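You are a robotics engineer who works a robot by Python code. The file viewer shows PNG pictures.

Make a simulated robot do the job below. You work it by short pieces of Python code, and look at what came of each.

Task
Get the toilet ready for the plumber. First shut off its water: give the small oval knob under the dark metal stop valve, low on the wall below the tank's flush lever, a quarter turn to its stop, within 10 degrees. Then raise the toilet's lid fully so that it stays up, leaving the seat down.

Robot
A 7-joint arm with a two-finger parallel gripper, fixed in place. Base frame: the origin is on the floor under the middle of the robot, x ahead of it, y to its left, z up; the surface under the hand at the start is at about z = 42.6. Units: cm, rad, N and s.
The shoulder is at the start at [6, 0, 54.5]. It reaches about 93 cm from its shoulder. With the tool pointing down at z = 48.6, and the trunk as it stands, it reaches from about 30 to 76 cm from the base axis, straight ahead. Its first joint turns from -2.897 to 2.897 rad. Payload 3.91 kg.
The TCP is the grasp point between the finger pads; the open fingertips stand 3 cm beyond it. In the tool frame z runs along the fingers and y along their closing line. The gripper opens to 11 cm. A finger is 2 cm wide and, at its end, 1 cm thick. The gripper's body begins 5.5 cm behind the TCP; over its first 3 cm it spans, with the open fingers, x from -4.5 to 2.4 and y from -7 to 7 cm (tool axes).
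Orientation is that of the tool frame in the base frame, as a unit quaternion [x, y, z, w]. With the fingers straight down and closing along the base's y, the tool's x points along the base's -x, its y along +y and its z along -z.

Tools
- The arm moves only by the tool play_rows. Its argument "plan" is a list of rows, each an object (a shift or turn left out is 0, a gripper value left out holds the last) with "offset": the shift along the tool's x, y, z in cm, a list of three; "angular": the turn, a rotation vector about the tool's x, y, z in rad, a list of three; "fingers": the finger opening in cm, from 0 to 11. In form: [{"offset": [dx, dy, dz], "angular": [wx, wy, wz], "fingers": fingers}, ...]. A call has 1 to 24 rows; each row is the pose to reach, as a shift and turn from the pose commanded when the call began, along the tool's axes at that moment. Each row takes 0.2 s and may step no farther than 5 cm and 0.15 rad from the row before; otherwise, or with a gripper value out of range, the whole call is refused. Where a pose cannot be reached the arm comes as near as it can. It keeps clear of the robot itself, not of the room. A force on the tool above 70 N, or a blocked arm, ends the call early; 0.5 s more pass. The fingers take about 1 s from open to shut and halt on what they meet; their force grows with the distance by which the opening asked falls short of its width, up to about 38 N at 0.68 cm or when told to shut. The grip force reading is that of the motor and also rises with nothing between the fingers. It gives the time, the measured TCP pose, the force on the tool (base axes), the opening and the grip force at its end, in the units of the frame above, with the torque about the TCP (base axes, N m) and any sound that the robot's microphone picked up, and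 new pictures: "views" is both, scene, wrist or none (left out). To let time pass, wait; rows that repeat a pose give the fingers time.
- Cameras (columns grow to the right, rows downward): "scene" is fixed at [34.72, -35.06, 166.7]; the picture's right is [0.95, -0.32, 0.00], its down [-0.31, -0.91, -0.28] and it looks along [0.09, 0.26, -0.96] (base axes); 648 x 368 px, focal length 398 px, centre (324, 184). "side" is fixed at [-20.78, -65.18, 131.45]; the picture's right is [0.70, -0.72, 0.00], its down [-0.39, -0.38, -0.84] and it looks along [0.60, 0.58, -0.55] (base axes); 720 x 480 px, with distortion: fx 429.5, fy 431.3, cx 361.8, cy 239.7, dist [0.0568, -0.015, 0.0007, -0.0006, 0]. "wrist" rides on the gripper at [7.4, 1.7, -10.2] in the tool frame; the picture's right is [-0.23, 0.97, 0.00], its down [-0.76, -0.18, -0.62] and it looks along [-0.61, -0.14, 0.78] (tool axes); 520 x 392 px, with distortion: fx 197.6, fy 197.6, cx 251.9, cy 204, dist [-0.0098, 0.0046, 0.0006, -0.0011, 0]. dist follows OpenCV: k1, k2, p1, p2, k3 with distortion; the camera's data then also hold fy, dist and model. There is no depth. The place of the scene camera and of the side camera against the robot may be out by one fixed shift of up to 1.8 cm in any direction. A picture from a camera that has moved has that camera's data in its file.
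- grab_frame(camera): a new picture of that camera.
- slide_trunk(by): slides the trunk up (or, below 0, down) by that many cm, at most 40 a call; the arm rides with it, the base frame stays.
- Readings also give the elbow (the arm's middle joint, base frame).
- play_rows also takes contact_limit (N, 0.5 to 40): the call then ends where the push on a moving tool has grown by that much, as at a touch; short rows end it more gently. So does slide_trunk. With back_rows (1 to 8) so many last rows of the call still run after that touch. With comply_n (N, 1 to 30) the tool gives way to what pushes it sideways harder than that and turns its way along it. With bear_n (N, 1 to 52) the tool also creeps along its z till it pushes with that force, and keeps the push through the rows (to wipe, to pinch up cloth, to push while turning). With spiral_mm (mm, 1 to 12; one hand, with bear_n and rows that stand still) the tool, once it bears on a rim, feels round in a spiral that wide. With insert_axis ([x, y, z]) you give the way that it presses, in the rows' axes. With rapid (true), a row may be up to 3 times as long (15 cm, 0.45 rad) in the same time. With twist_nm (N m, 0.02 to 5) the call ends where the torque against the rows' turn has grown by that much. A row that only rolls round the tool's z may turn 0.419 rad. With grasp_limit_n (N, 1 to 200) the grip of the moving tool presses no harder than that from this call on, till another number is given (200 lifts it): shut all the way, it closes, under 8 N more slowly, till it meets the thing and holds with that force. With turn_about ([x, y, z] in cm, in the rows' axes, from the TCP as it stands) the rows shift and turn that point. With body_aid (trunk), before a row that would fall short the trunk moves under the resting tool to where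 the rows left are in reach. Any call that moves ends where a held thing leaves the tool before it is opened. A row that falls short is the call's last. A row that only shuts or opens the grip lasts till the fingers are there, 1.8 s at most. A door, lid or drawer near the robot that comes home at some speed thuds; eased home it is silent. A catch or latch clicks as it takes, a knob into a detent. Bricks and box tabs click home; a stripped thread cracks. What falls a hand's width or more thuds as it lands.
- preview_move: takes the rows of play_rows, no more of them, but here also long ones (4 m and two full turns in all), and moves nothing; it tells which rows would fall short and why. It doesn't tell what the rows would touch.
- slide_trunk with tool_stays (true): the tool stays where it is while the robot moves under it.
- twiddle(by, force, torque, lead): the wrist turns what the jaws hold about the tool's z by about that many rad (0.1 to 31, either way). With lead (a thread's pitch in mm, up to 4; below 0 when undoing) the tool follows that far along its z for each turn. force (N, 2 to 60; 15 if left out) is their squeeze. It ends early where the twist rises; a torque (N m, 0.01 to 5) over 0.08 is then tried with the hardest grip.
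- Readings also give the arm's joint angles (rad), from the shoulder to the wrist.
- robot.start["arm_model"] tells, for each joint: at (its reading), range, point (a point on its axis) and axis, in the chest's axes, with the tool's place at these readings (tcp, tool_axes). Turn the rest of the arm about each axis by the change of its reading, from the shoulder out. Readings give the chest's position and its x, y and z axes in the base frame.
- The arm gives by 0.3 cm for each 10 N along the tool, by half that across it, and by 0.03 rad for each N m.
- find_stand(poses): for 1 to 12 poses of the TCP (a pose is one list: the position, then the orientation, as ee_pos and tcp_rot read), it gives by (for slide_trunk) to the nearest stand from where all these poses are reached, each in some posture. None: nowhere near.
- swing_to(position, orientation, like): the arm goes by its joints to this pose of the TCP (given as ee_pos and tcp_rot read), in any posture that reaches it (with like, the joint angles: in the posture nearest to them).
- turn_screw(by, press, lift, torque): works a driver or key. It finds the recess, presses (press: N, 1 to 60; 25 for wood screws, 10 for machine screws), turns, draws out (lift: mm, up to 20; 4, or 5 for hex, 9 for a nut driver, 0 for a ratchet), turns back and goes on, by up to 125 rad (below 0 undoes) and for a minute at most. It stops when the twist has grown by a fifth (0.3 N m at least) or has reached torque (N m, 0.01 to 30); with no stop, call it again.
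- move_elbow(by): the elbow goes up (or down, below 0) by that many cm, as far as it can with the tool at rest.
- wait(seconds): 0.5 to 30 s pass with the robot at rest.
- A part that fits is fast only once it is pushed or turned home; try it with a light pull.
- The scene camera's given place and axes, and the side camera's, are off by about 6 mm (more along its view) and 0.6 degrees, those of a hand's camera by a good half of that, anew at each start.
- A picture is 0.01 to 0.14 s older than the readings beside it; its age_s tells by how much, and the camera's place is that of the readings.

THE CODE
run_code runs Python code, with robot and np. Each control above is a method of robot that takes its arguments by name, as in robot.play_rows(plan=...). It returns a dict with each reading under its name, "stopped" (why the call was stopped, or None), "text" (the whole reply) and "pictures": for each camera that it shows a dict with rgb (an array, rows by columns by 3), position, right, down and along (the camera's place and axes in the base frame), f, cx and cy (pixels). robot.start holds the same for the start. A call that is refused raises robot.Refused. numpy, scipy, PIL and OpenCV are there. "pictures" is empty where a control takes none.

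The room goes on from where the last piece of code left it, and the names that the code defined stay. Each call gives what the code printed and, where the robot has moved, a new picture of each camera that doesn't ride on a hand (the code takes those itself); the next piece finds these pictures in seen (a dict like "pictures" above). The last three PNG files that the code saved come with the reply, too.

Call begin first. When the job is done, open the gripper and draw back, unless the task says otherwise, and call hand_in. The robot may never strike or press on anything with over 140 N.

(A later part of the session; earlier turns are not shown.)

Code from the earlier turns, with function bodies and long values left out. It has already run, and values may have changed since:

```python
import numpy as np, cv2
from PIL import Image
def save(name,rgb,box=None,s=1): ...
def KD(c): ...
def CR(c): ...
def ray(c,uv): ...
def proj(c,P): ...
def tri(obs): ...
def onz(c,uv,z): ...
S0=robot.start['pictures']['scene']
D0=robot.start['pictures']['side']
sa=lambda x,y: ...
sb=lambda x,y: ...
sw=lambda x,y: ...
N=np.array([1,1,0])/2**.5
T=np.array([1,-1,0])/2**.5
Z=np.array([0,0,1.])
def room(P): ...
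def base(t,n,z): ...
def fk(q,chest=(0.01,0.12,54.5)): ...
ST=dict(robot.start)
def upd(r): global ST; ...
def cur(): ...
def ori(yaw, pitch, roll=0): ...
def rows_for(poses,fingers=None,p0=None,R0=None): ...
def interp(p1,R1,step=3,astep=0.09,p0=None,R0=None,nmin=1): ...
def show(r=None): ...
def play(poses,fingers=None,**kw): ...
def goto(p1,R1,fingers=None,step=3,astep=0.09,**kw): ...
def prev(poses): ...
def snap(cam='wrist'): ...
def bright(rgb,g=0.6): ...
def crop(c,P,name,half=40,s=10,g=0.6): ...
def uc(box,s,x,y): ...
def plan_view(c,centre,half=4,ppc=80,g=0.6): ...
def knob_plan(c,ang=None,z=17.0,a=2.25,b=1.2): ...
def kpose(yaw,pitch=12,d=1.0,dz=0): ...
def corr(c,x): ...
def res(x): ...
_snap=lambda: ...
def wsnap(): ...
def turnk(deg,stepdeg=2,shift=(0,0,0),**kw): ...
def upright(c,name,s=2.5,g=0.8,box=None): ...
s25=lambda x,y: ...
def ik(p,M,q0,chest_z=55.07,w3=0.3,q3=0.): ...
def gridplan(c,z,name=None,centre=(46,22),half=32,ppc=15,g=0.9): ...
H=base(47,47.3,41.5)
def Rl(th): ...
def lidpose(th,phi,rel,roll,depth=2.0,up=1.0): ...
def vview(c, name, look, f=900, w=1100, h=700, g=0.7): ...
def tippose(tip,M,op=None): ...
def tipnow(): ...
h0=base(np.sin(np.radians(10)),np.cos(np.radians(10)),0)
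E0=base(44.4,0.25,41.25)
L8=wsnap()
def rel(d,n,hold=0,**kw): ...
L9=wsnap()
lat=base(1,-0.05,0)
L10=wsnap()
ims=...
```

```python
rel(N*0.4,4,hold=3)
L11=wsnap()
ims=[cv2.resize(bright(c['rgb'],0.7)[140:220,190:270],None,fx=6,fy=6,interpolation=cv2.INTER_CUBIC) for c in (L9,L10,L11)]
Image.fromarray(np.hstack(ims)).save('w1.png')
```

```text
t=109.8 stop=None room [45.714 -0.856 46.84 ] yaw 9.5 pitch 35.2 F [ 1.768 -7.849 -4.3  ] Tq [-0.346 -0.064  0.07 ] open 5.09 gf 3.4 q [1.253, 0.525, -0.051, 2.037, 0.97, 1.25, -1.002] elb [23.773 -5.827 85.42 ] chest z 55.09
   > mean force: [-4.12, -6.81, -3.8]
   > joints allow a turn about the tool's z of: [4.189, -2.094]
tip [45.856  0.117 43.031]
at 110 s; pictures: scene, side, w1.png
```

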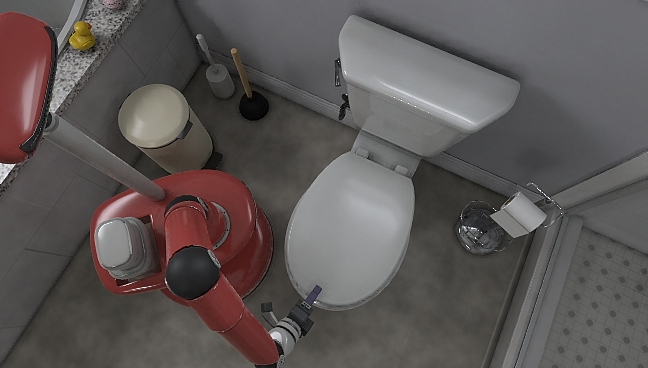

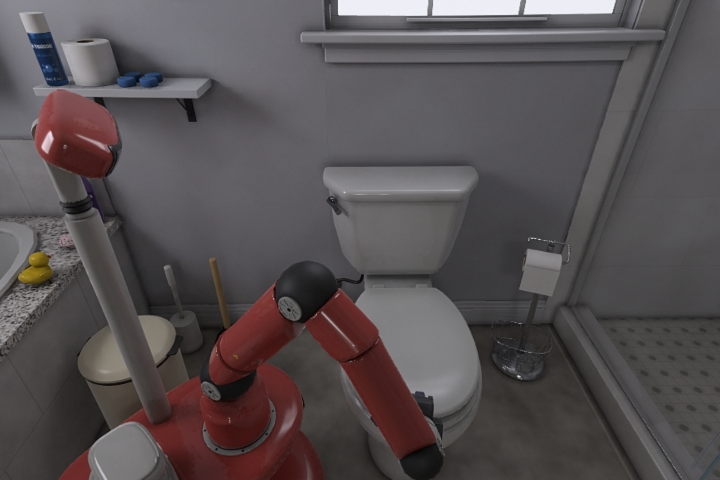

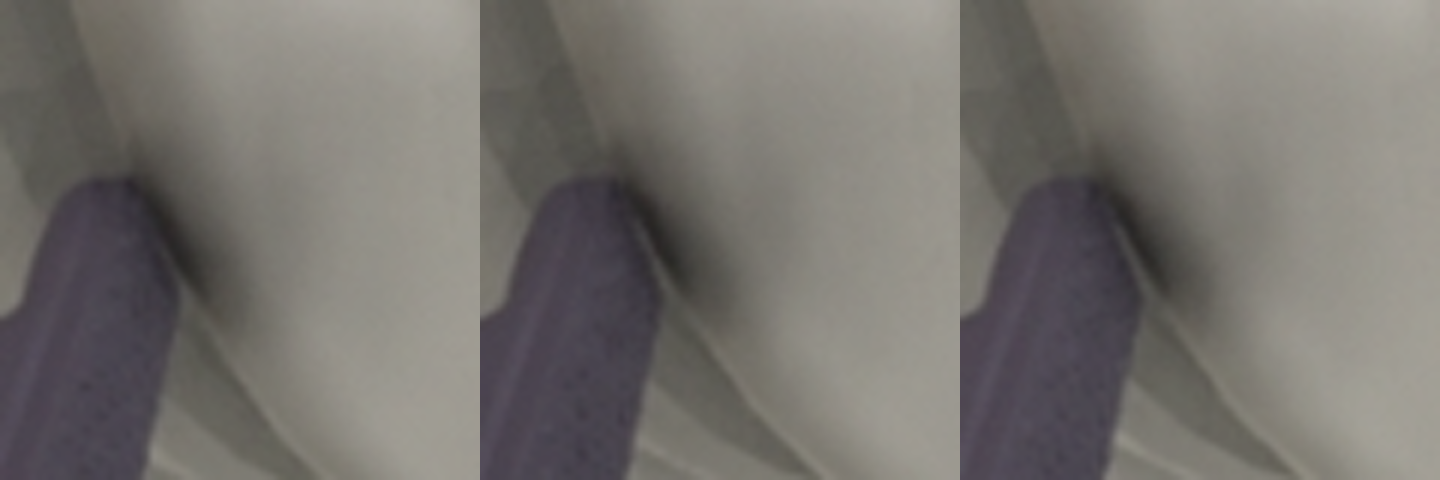

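```python
rel(N*0.4,3,hold=2)
def wiggle(amp=1.0,fw=0.0,cycles=1,dirv=None):
    p,M=cur();dirv=T if dirv is None else dirv
    seq=[1/3,2/3,1,2/3,1/3,0,-1/3,-2/3,-1,-2/3,-1/3,0] if cycles==1 else [.5,1,.5,0,-.5,-1,-.5,0]*cycles
    plan=[{'offset':[float(x) for x in M.T@(dirv*amp*s+N*fw*(k+1)/len(seq))]} for k,s in enumerate(seq)]
    plan+=[plan[-1]]*3
    r=upd(robot.play_rows(plan=plan));show(r);print('tip',room(tipnow()));return r
wiggle(1.0,0.15,2,dirv=base(1,-0.06,0))
L12=wsnap()
ims=[cv2.resize(bright(c['rgb'],0.7)[140:220,190:270],None,fx=6,fy=6,interpolation=cv2.INTER_CUBIC) for c in (L8,L11,L12)]
Image.fromarray(np.hstack(ims)).save('w1.png')
```

```text
t=110.9 stop=None room [45.672 -0.827 46.98 ] yaw 9.8 pitch 35.9 F [  2.121 -16.405  -3.6  ] Tq [-0.693 -0.099  0.12 ] open 5.15 gf 6.0 q [1.246, 0.518, -0.052, 2.042, 0.969, 1.237, -0.998] elb [23.752 -5.777 85.7  ] chest z 55.08
   > mean force: [-10.76, -13.02, -4.13]
   > joints allow a turn about the tool's z of: [4.189, -2.094]
tip [45.826  0.079 43.135]
t=114.8 stop=None room [45.573  0.219 46.81 ] yaw 8.9 pitch 34.8 F [-4.031 -4.596 -3.9  ] Tq [-0.17   0.071  0.07 ] open 5.07 gf 3.1 q [1.239, 0.522, -0.044, 2.051, 0.983, 1.243, -0.995] elb [23.921 -5.876 85.77 ] chest z 55.08
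   > mean force: [-6.72, -0.29, -4.26]
   > joints allow a turn about the tool's z of: [4.189, -2.094]
tip [45.683  1.232 43.017]
at 115 s; pictures: scene, side, w1.png
```

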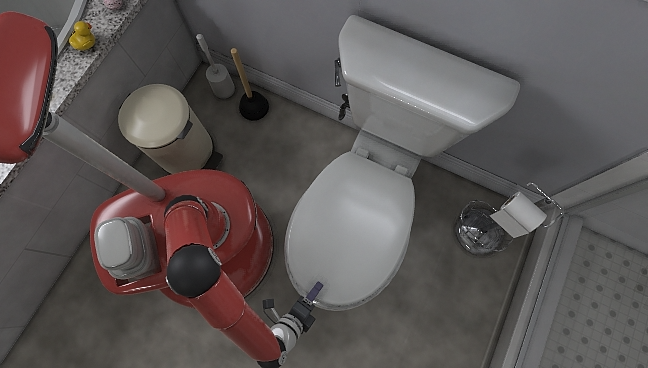

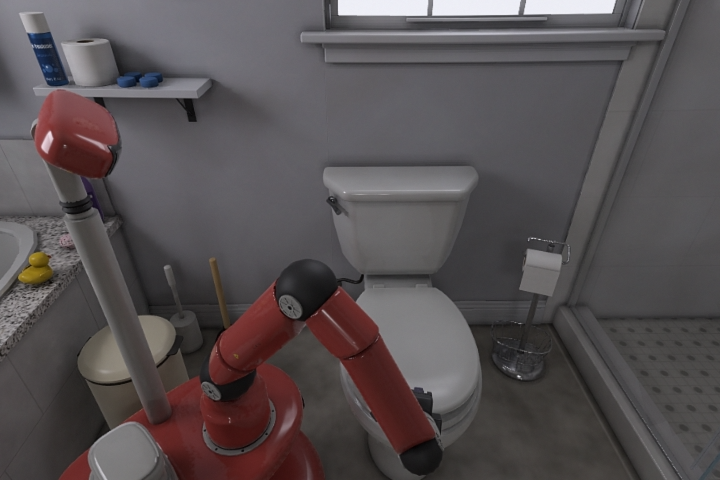

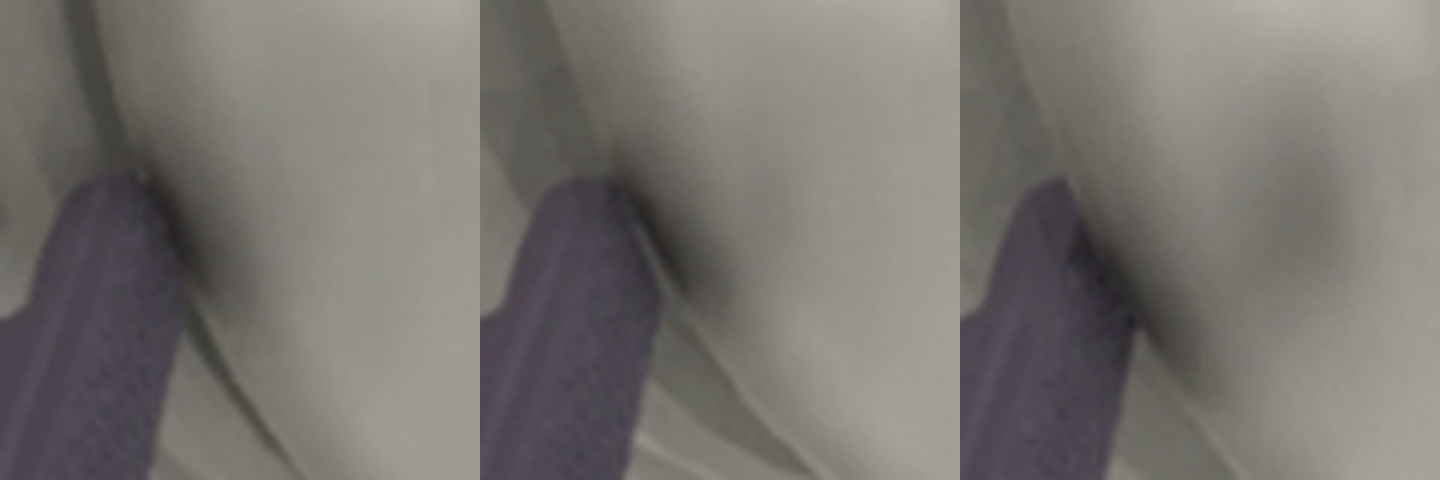

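```python
t0=tipnow()
seq=[tippose(t0+Z*2.5*s+N*0.7*s,ori(9+s,35-25*s,90)) for s in np.linspace(0,1,13)[1:]]
play(seq+[seq[-1]])
print('tip',room(tipnow()))
t0=tipnow()
if abs(ST['ft_force'][2])>2 and np.linalg.norm(ST['ft_force'])<12:
    seq=[tippose(t0+Z*1.0*s+N*2.2*s,ori(10,10-5*s,90)) for s in np.linspace(0,1,9)[1:]]
    play(seq+[seq[-1]]*2)
    print('tip',room(tipnow()))
L13=wsnap();vview(L13,'w1.png',tipnow(),f=700)
def arc(th,rad=43.3):
    s=np.clip((th-7)/93,0,1.2)
    tip=base(45.7-1.7*s,47.3-rad,41.1)
    M=ori(10+15*s,-2-33*s,90)
    return tippose(H+Rl(th)@(tip-H),Rl(th)@M)
for cz in (55,63):
    q=np.array(ST['joint angles']);print('chest',cz)
    for th in (7,20,35,50,65,80,90,100,105):
        p,M=arc(th);q,e=ik(p,M,q,chest_z=cz)
        print(th,q,round(e,2),room(fk(q,(0,.12,cz))[0][[3,5,7]]).round().ravel())
```

```text
t=117.6 stop=None room [45.389 -0.785 48.61 ] yaw 10.3 pitch 10.3 F [-0.636 -3.323 -3.   ] Tq [-0.148 -0.021  0.02 ] open 5.04 gf 1.6 q [1.401, 0.681, 0.038, 2.016, 1.119, 1.559, -1.161] elb [ 26.    -10.868  81.67 ] chest z 55.08
   > joints allow a turn about the tool's z of: [4.189, -1.92]
tip [45.85   1.675 45.596]
t=119.9 stop=None room [45.248  1.294 49.26 ] yaw 10.1 pitch 4.8 F [ 0.495 -3.182 -4.6  ] Tq [-0.212 -0.014  0.   ] open 5.05 gf 2.7 q [1.401, 0.696, 0.077, 2.046, 1.166, 1.595, -1.183] elb [ 26.205 -10.904  81.4  ] chest z 55.08
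   > mean force: [-2.51, -2.87, -4.2]
   > joints allow a turn about the tool's z of: [4.189, -1.92]
tip [45.735  4.028 46.492]
chest 55
7 [ 1.333  0.698  0.     2.046  1.194  1.632 -1.222] 0.0 [ 27. -10.  81.  42. -19.  51.  45.   2.  49.]
20 [ 1.279  0.369  0.     2.111  1.214  1.558 -1.013] 0.0 [ 19.  -4.  89.  41. -15.  64.  45.   4.  59.]
35 [ 1.132  0.06   0.     2.069  1.204  1.434 -0.704] 0.0 [10.  2. 92. 39. -8. 77. 44. 10. 69.]
50 [ 0.869 -0.112  0.     1.913  1.078  1.245 -0.343] 0.0 [ 4.  4. 93. 38.  1. 88. 44. 18. 78.]
65 [ 0.512 -0.107  0.001  1.659  0.761  1.074  0.087] 0.0 [ 4.  4. 93. 37. 14. 97. 43. 28. 84.]
80 [0.165 0.067 0.    1.307 0.345 1.089 0.505] 0.0 [  9.   8.  92.  36.  27. 103.  43.  40.  88.]
90 [-0.015  0.27  -0.     0.987  0.128  1.226  0.682] 0.0 [ 14.  14.  90.  36.  37. 104.  43.  47.  88.]
100 [-0.15   0.638 -0.     0.364 -0.02   1.55   0.756] 0.0 [ 19.  25.  83.  35.  46. 105.  42.  55.  88.]
105 [-0.205  0.749 -0.012  0.211 -0.066  1.598  0.758] 1.92 [ 20.  28.  80.  34.  50. 103.  42.  58.  86.]
chest 63
7 [ 1.333  0.896  0.     1.995  1.19   1.577 -1.36 ] 0.0 [ 31. -12.  83.  42. -19.  51.  45.   2.  49.]
20 [ 1.279  0.547 -0.     2.141  1.224  1.487 -1.208] 0.0 [ 24.  -7.  93.  41. -15.  64.  45.   4.  59.]
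35 [ 1.132  0.181  0.     2.187  1.244  1.352 -0.932] 0.0 [14.  1. 99. 39. -8. 77. 44. 10. 69.]
50 [ 0.869 -0.06   0.     2.098  1.163  1.142 -0.572] 0.0 [  6.   4. 101.  38.   1.  88.  44.  18.  78.]
65 [ 0.512 -0.11   0.001  1.892  0.871  0.916 -0.113] 0.0 [  4.   4. 101.  37.  14.  97.  43.  28.  84.]
80 [0.165 0.025 0.    1.59  0.405 0.864 0.399] 0.0 [  8.   7. 100.  36.  27. 103.  43.  40.  88.]
90 [-0.015  0.195  0.     1.33   0.147  0.96   0.641] 0.0 [ 12.  12.  99.  36.  37. 104.  43.  47.  88.]
100 [-0.15   0.423 -0.     0.993 -0.022  1.135  0.765] 0.0 [ 15.  19.  96.  35.  46. 105.  42.  55.  88.]
105 [-0.203  0.574 -0.     0.759 -0.08   1.262  0.789] 0.0 [ 17.  24.  92.  35.  51. 104.  42.  59.  87.]
at 120 s; pictures: scene, side, w1.png
```

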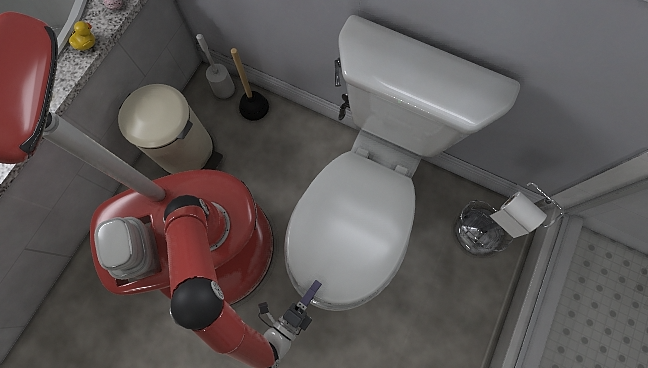

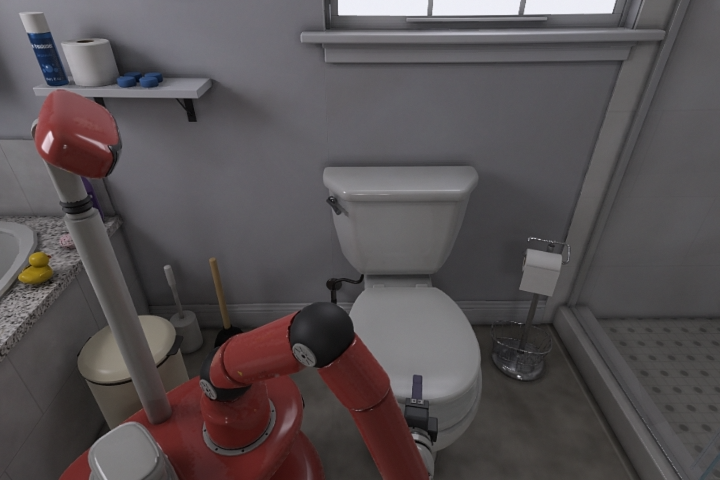

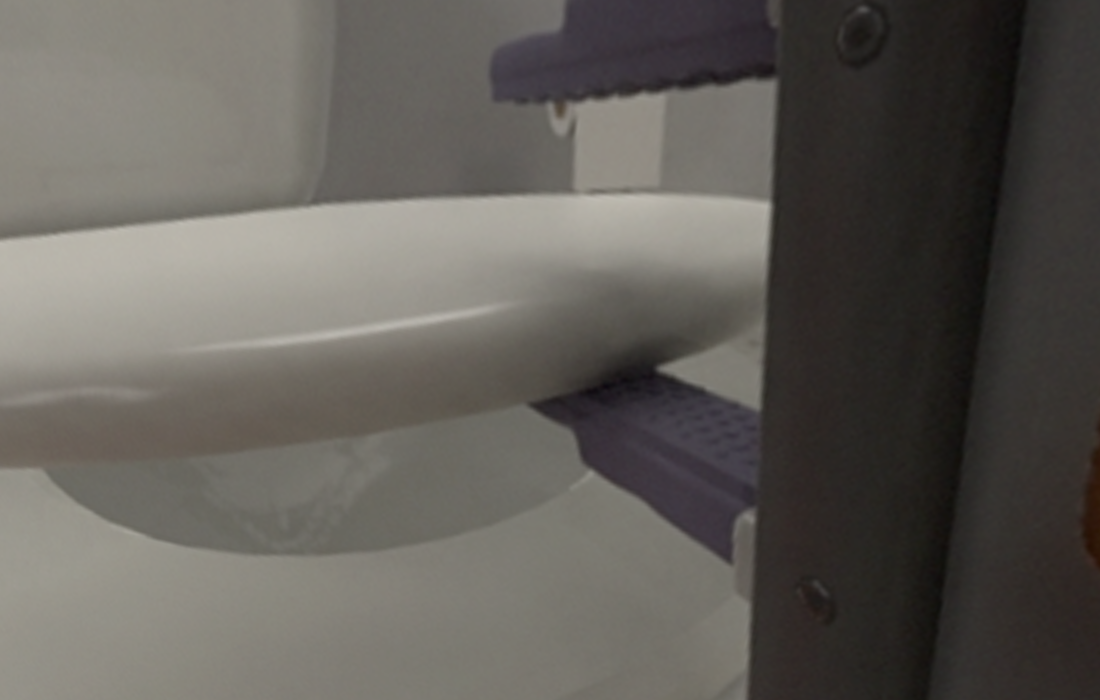

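```python
r=upd(robot.slide_trunk(by=7.5,tool_stays=True));show(r);print('tip',room(tipnow()))
seq=[arc(th) for th in np.linspace(7,45,21)[1:]]
prev(seq)
play(seq+[seq[-1]]*2);print('tip',room(tipnow()))
L14=wsnap();upright(L14,'w1.png',s=2)
```

```text
t=121.6 stop=None room [45.241  1.344 49.25 ] yaw 9.9 pitch 4.8 F [ 0.071 -2.192 -3.4  ] Tq [-0.127 -0.     0.01 ] open 5.07 gf 1.8 q [1.4, 0.885, 0.075, 2.0, 1.155, 1.536, -1.311] elb [ 30.158 -13.555  83.48 ] chest z 62.6
tip [45.717  4.08  46.474]
every row is in reach
t=126.1 stop=None room [43.869 15.09  75.51 ] yaw 17.8 pitch 27.6 F [ 1.414 -1.838 -2.3  ] Tq [-0.099 -0.057 -0.05 ] open 5.06 gf 1.4 q [1.143, -0.014, 0.166, 2.14, 1.206, 1.234, -0.686] elb [ 7.502  3.755 99.83 ] chest z 62.53
   > mean force: [0.39, -2.44, -2.63]
   > joints allow a turn about the tool's z of: [3.665, -2.269]
tip [44.871 16.362 71.935]
at 126 s; pictures: scene, side, w1.png
```

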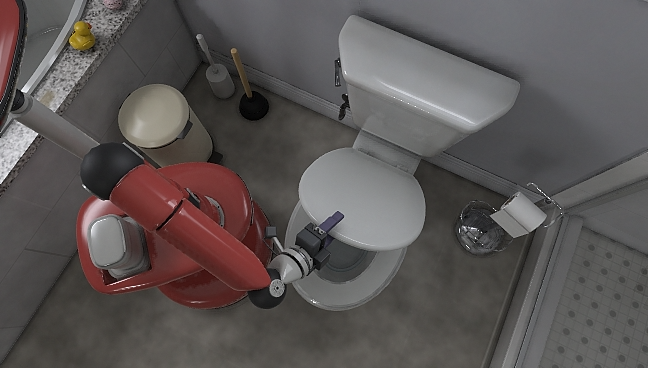

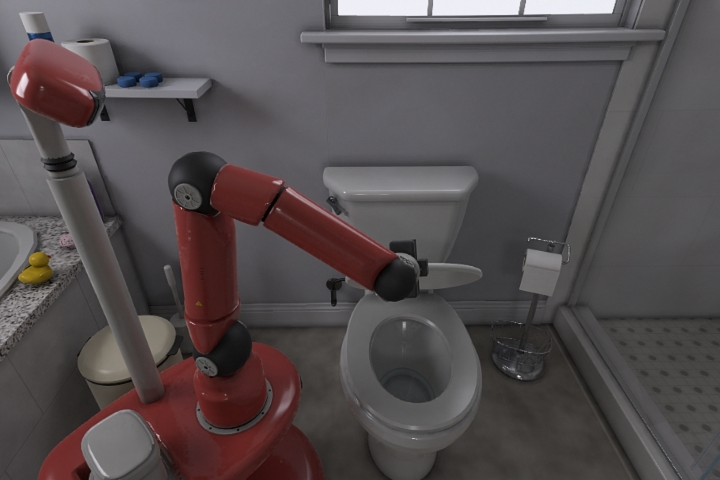

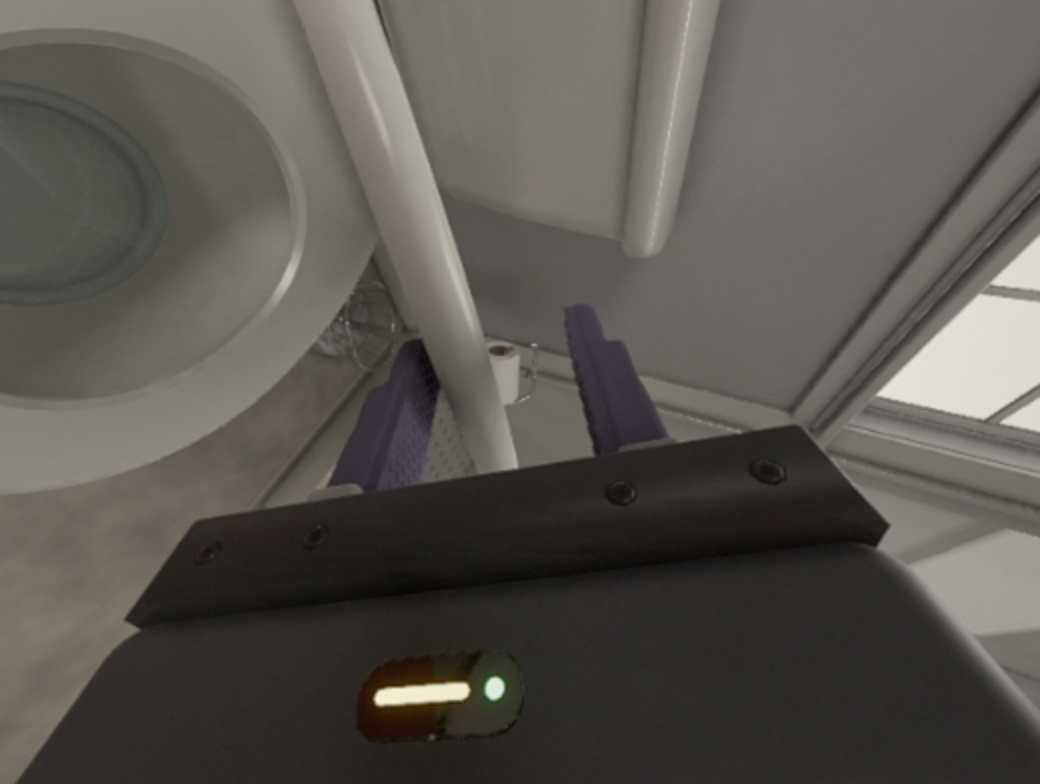

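```python
half=[(0,0),(3,0.3),(6,1.2),(9,3),(12,5.7),(14.5,9.5),(16.3,14.5),(17.4,20),(17.6,25),(17.3,30),(16.4,35),(14.7,40),(12.7,44.5),(11,47)]
OUT=np.array([base(47.1-a,b,41.9) for a,b in half[::-1]]+[base(47.1+a,b,41.9) for a,b in half[1:]])
def overlay(c,th,box,s=4):
    im=Image.fromarray(bright(c['rgb'],0.8)).crop(box);im=np.array(im.resize((im.width*s,im.height*s),Image.BICUBIC))
    P=H+(OUT-H)@Rl(th).T
    uv=(proj(c,P)-np.array(box[:2])+.5)*s-.5
    for u in uv: cv2.circle(im,(int(u[0]),int(u[1])),2,(255,0,0),-1)
    return im
S45=seen['scene']
seq=[arc(th) for th in np.linspace(45,70,15)[1:]]
play(seq+[seq[-1]]*2);print('tip',room(tipnow()))
S70=snap('scene');D70=snap('side');L15=wsnap()
bx=(275,70,445,320)
Image.fromarray(np.hstack([overlay(S0,0,bx,3),overlay(S45,45,bx,3),overlay(S70,70,bx,3)])).save('w2.png')
Image.fromarray(overlay(L15,70,(0,0,520,392),2)).save('w1.png')
```

```text
t=129.4 stop=None room [43.084 31.94  85.88 ] yaw 24.6 pitch 41.4 F [-0.212 -2.333 -0.6  ] Tq [-0.049  0.035 -0.06 ] open 5.02 gf 0.8 q [0.923, -0.106, 0.485, 1.792, 0.789, 0.923, 0.019] elb [  3.734   6.081 100.17 ] chest z 62.55
   > mean force: [-0.05, -1.9, -0.72]
   > joints allow a turn about the tool's z of: [2.967, -2.967]
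tip [44.387 32.171 82.199]
at 129 s; pictures: scene, side, w2.png, w1.png
```

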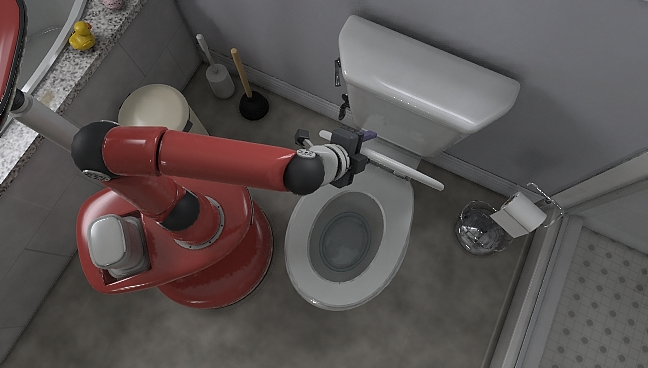

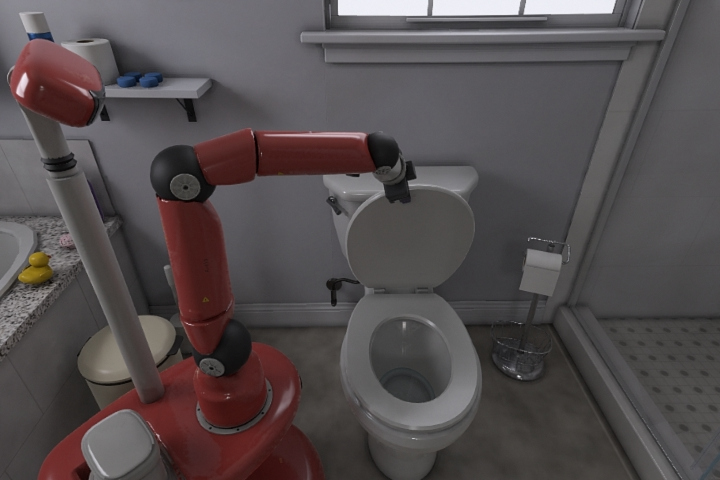

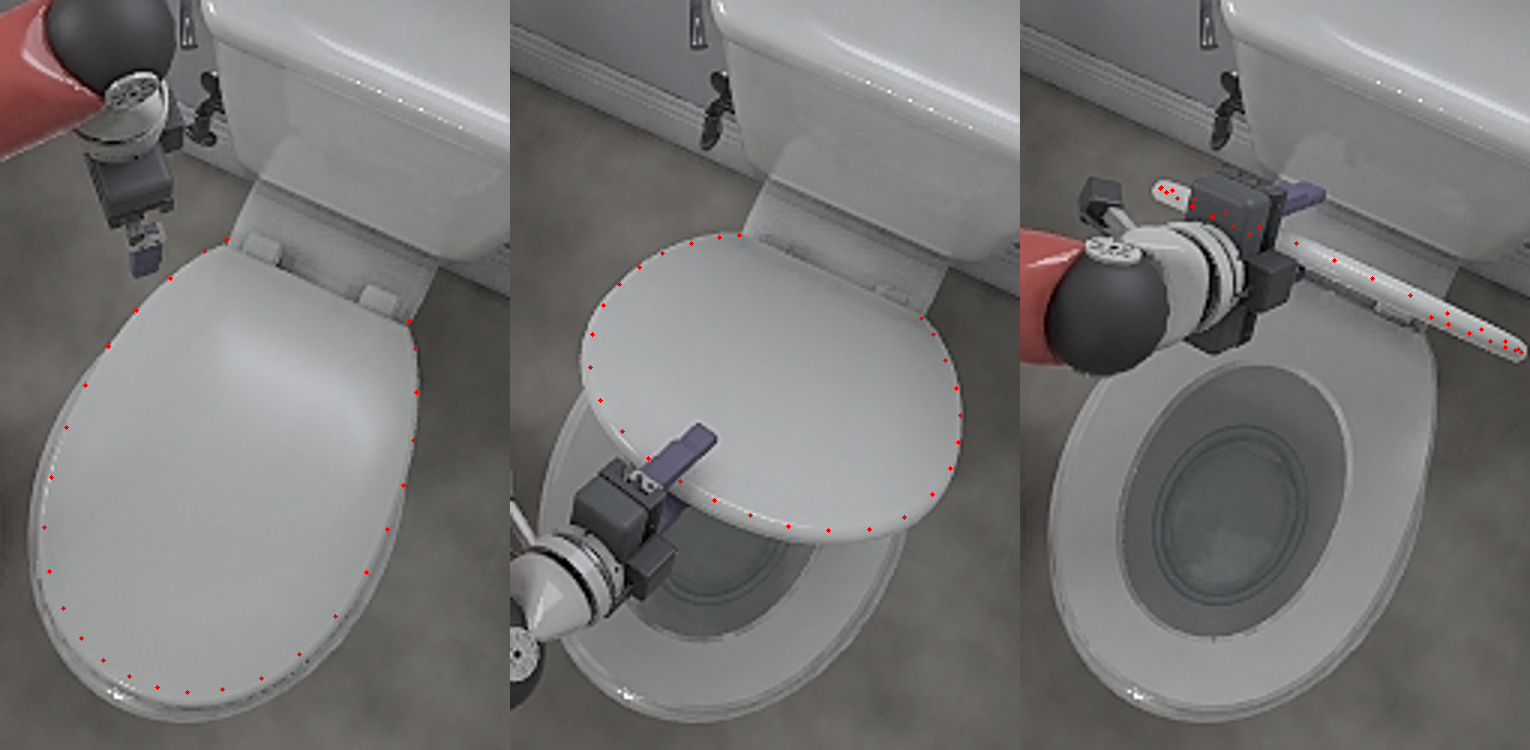

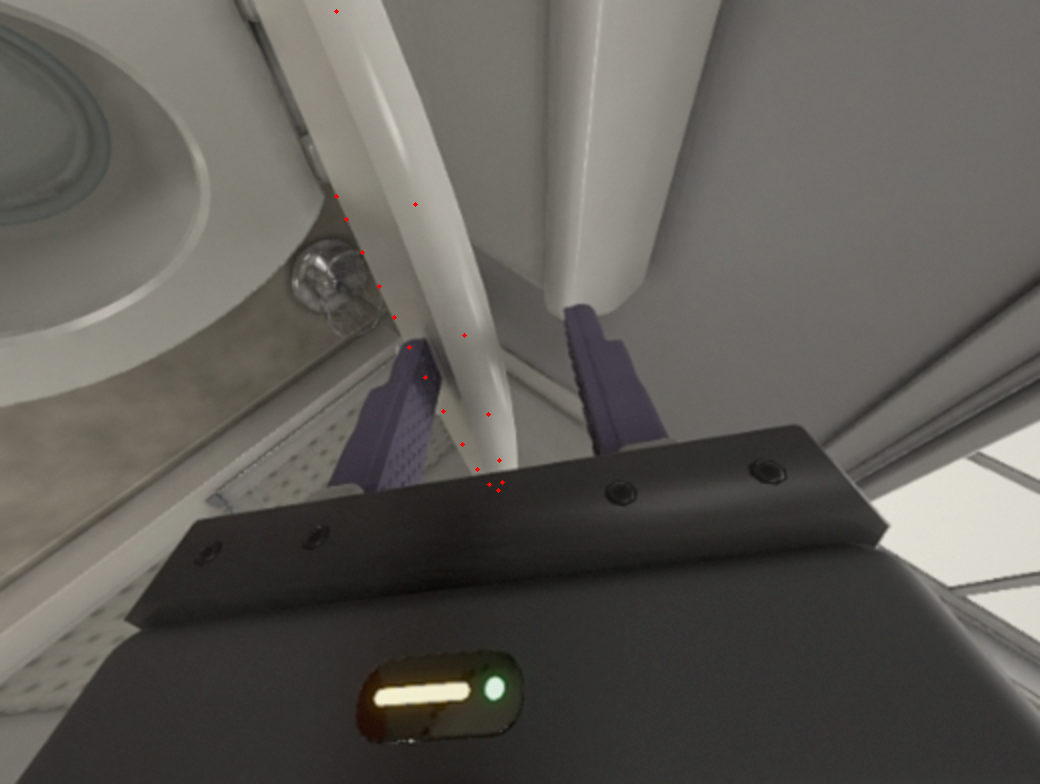

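```python
prev([arc(th) for th in (80,90,95,100,105)])
seq=[arc(th) for th in np.linspace(70,88,13)[1:]]
play(seq,contact_limit=10);print('tip',room(tipnow()))
if not ST['stopped']:
    seq=[arc(th) for th in np.arange(88.75,104,0.75)]
    play(seq,contact_limit=4);print('tip',room(tipnow()))
r=upd(robot.wait(seconds=0.6));show(r)
d=room(tipnow()-H);th=np.degrees(np.arctan2(d[2],-d[1]))+0.5;print('theta',th)
L16=wsnap();Image.fromarray(overlay(L16,th,(0,0,520,392),2)).save('w1.png')
```

```text
every row is in reach
t=136.1 stop=None room [42.667 45.552 88.34 ] yaw 32.4 pitch 50.2 F [-0.071 -1.202 -0.5  ] Tq [-0.014 -0.028 -0.01 ] open 4.97 gf 0.0 q [0.648, 0.187, 0.759, 1.391, -0.028, 0.927, 0.747] elb [13.407  8.188 98.83 ] chest z 62.57
   > joints allow a turn about the tool's z of: [2.269, -4.363]
tip [44.192 45.081 84.786]
t=139.1 stop=stopped in row 10: the force on the tool changed by as much as was asked; the commanded pose now lies on the row's line, as far along as the tool got room [42.483 50.742 88.23 ] yaw 35.7 pitch 53.9 F [-1.485 -2.616  0.1  ] Tq [-0.035  0.035 -0.08 ] open 5.03 gf 1.1 q [0.407, 0.337, 0.709, 1.187, -0.272, 1.063, 0.902] elb [17.169 11.865 97.26 ] chest z 62.57
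   > joints allow a turn about the tool's z of: [2.269, -4.189]
   > stopped in row 10: the force on the tool changed by as much as was asked; the commanded pose now lies on the row's line, as far along as the tool got
tip [44.071 49.968 84.737]
t=139.7 stop=None room [42.61  50.813 88.21 ] yaw 34.9 pitch 54.5 F [-0.566 -2.404 -0.1  ] Tq [-0.049  0.049 -0.08 ] open 5.04 gf 0.9 q [0.403, 0.347, 0.71, 1.166, -0.271, 1.086, 0.892] elb [17.614 12.254 96.91 ] chest z 62.57
   > mean force: [-2.57, -0.71, -0.5]
theta 94.1131656677224
at 140 s; pictures: scene, side, w1.png
```

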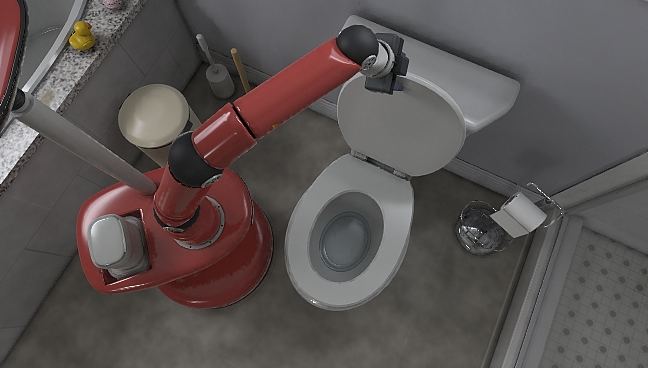

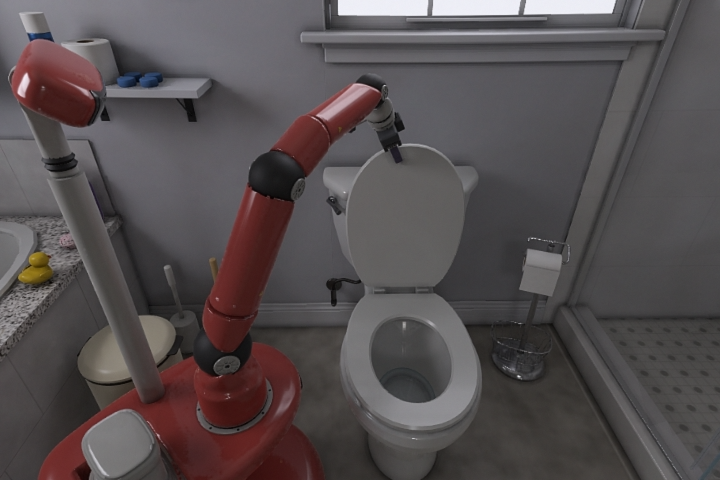

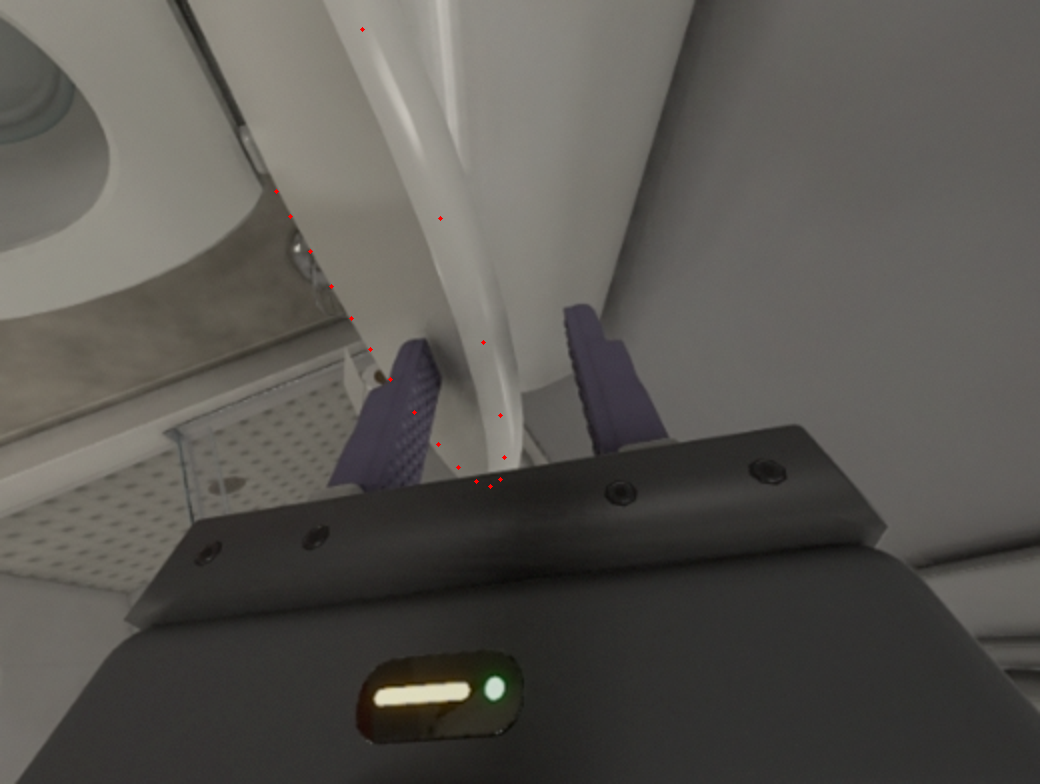

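```python
rel(N*0.25,3,hold=3)
if np.linalg.norm(ST['ft_force'])<8: rel(N*0.25,3,hold=3)
L17=wsnap()
print('tank edge',room(tri([(L14,sw(642,255)),(L15,sw(585,315))])[0]))
```

```text
t=140.9 stop=None room [42.631 50.834 88.19 ] yaw 35.6 pitch 54.5 F [-0.707 -2.828  1.3  ] Tq [-0.113  0.    -0.12 ] open 5.03 gf 1.7 q [0.398, 0.347, 0.707, 1.166, -0.278, 1.086, 0.897] elb [17.671 12.381 97.14 ] chest z 62.57
   > mean force: [-3.5, -2.39, 1.53]
   > joints allow a turn about the tool's z of: [2.269, -4.189]
tip [44.205 50.036 84.695]
t=142.2 stop=None room [42.561 50.933 88.26 ] yaw 36.1 pitch 54.8 F [-2.828 -8.91   2.3  ] Tq [-0.283  0.042 -0.28 ] open 5.07 gf 3.0 q [0.386, 0.354, 0.702, 1.154, -0.288, 1.098, 0.908] elb [17.904 12.502 96.82 ] chest z 62.54
   > mean force: [-8.75, -4.75, 1.25]
   > joints allow a turn about the tool's z of: [2.269, -4.189]
tip [44.128 50.088 84.759]
tank edge [70.009 60.7   71.411]
at 142 s; pictures: scene, side
```

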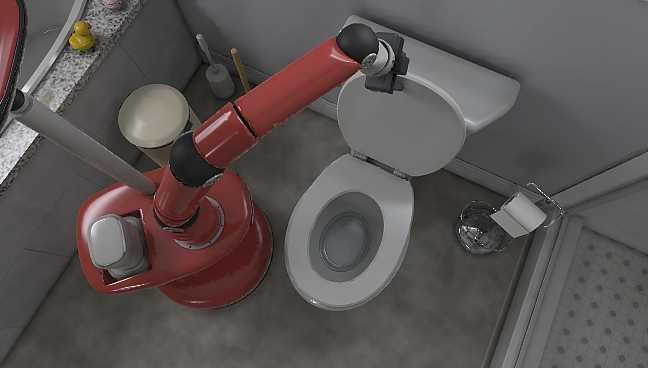

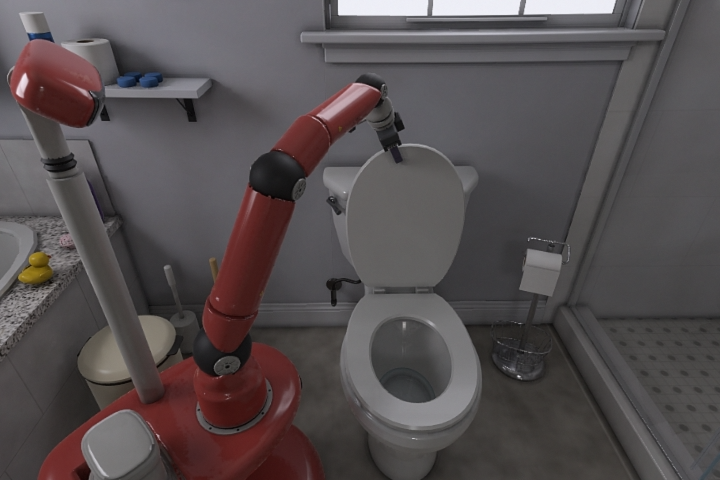

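```python
rel(-N*0.9,5,hold=1)
r=upd(robot.play_rows(plan=[{'fingers':7},{'fingers':9},{'fingers':11},{'fingers':11}],grasp_limit_n=200));show(r)
r=upd(robot.wait(seconds=3));show(r)
L18=wsnap();Image.fromarray(overlay(L18,94.3,(0,0,520,392),2)).save('w1.png')
p,M=cur()
print([room(p+M@np.array([0,y,3])) for y in(-5.5,5.5)])
```

```text
t=143.5 stop=None room [42.49  50.494 88.21 ] yaw 34.8 pitch 54.3 F [-0.566  0.849 -0.4  ] Tq [-0.014 -0.014 -0.03 ] open 4.98 gf 0.0 q [0.419, 0.333, 0.712, 1.185, -0.255, 1.073, 0.88] elb [17.43  12.056 96.9  ] chest z 62.5
   > joints allow a turn about the tool's z of: [2.269, -4.189]
tip [44.049 49.748 84.715]
t=145.1 stop=None room [42.547 50.41  88.2  ] yaw 34.9 pitch 54.3 F [-0.707 -0.283 -0.4  ] Tq [0.007 0.021 0.04 ] open 11.0 gf 0.1 q [0.422, 0.33, 0.71, 1.19, -0.253, 1.068, 0.878] elb [17.112 11.483 97.14 ] chest z 62.5
   > mean force: [-0.09, -0.02, -0.2]
   > joints allow a turn about the tool's z of: [2.269, -4.189]
t=148.1 stop=None room [42.54  50.417 88.21 ] yaw 34.9 pitch 54.3 F [ 0.636 -0.212 -0.7  ] Tq [-0.007  0.007 -0.04 ] open 11.0 gf 0.0 q [0.422, 0.33, 0.71, 1.19, -0.253, 1.068, 0.878] elb [17.112 11.483 97.14 ] chest z 62.5
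   > mean force: [-0.04, -0.1, -0.06]
[array([44.796, 47.028, 83.448]), array([42.289, 56.676, 88.099])]
at 148 s; pictures: scene, side, w1.png
```

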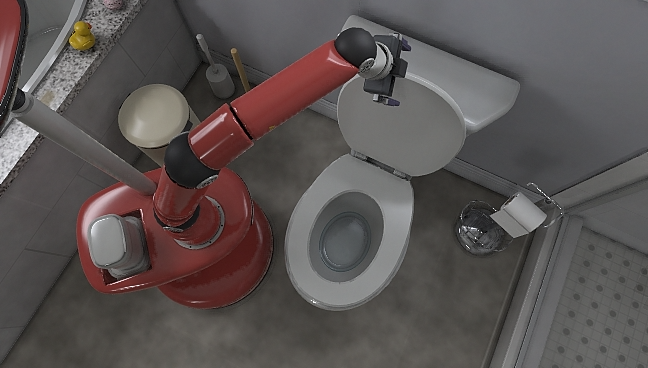

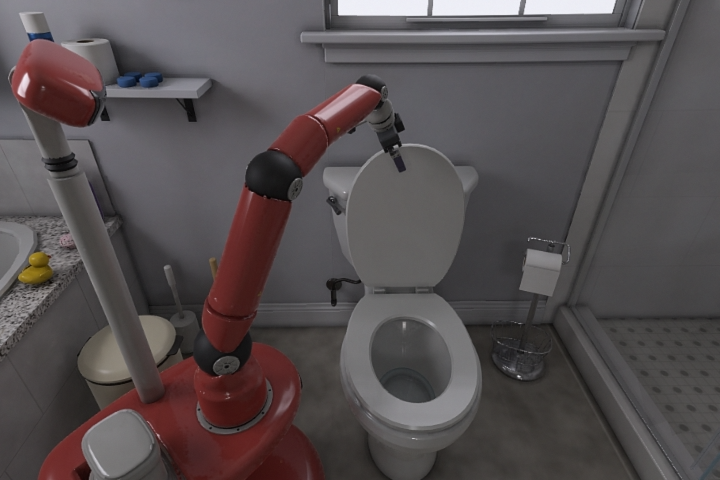

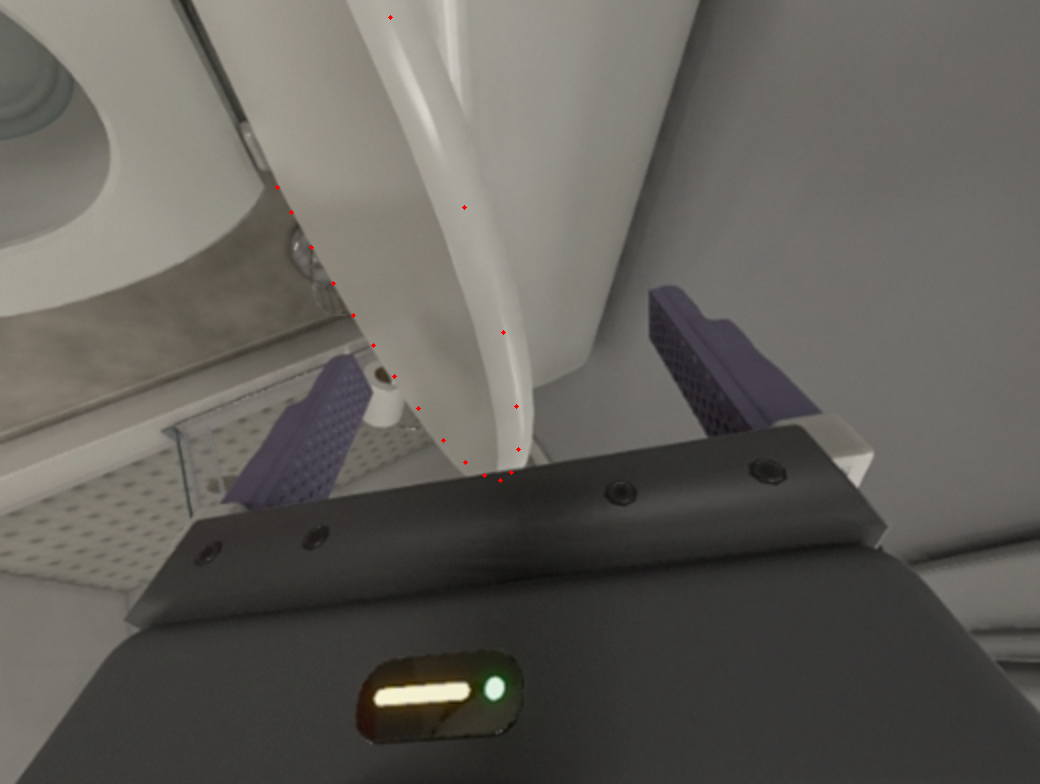

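```python
p,M=cur()
prev([(p-M[:,2]*12,M),(base(20,36,92),ori(60,80,0))])
goto(p-M[:,2]*12,M,step=1.2)
goto(base(26,34,96),M,step=2)
goto(base(18,38,88),ori(70,78,0),step=2,astep=0.07)
r=upd(robot.wait(seconds=8));show(r)
L19=wsnap();Image.fromarray(overlay(L19,94.3,(0,0,520,392),2)).save('w1.png')
Df=snap('side');Sf=snap('scene')
bx=(140,130,590,400)
a=[np.array(Image.fromarray(bright(c['rgb'],0.8)).crop(bx).resize((1125,675),Image.BICUBIC)) for c in (D0,Df)]
Image.fromarray(np.vstack(a)).save('w2.png')
```

```text
every row is in reach
t=150.7 stop=None room [38.608 44.42  97.7  ] yaw 34.9 pitch 54.3 F [-0.354 -0.212 -0.2  ] Tq [0.007 0.007 0.   ] open 11.0 gf 0.0 q [0.494, 0.194, 0.714, 1.061, -0.127, 1.304, 0.799] elb [12.905  9.369 98.95 ] chest z 62.5
   > joints allow a turn about the tool's z of: [2.269, -4.189]
t=153.4 stop=None room [25.979 34.182 96.23 ] yaw 34.9 pitch 54.1 F [-0.212  0.354 -0.8  ] Tq [ 0.021  0.035 -0.02 ] open 11.0 gf 0.1 q [0.473, -0.33, 0.384, 1.576, 0.279, 1.262, 0.565] elb [-4.547  3.033 99.02 ] chest z 62.46
   > joints allow a turn about the tool's z of: [0.524, -3.84]
t=155.6 stop=None room [18.045 38.184 88.05 ] yaw 69.7 pitch 77.9 F [0.636 0.778 0.   ] Tq [-0.014 -0.057  0.03 ] open 11.0 gf 0.0 q [0.417, -0.155, 0.766, 1.555, -0.038, 1.55, 0.789] elb [  0.304   5.508 100.09 ] chest z 62.46
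   > joints allow a turn about the tool's z of: [3.142, -3.84]
t=163.6 stop=None room [18.088 38.198 88.04 ] yaw 70.1 pitch 77.9 F [-0.566 -0.141  0.3  ] Tq [0.014 0.014 0.01 ] open 11.0 gf 0.1 q [0.417, -0.155, 0.766, 1.553, -0.04, 1.55, 0.785] elb [  0.587   5.749 100.03 ] chest z 62.46
   > mean force: [-0.01, -0.04, 0.05]
at 164 s; pictures: scene, side, w1.png, w2.png
```

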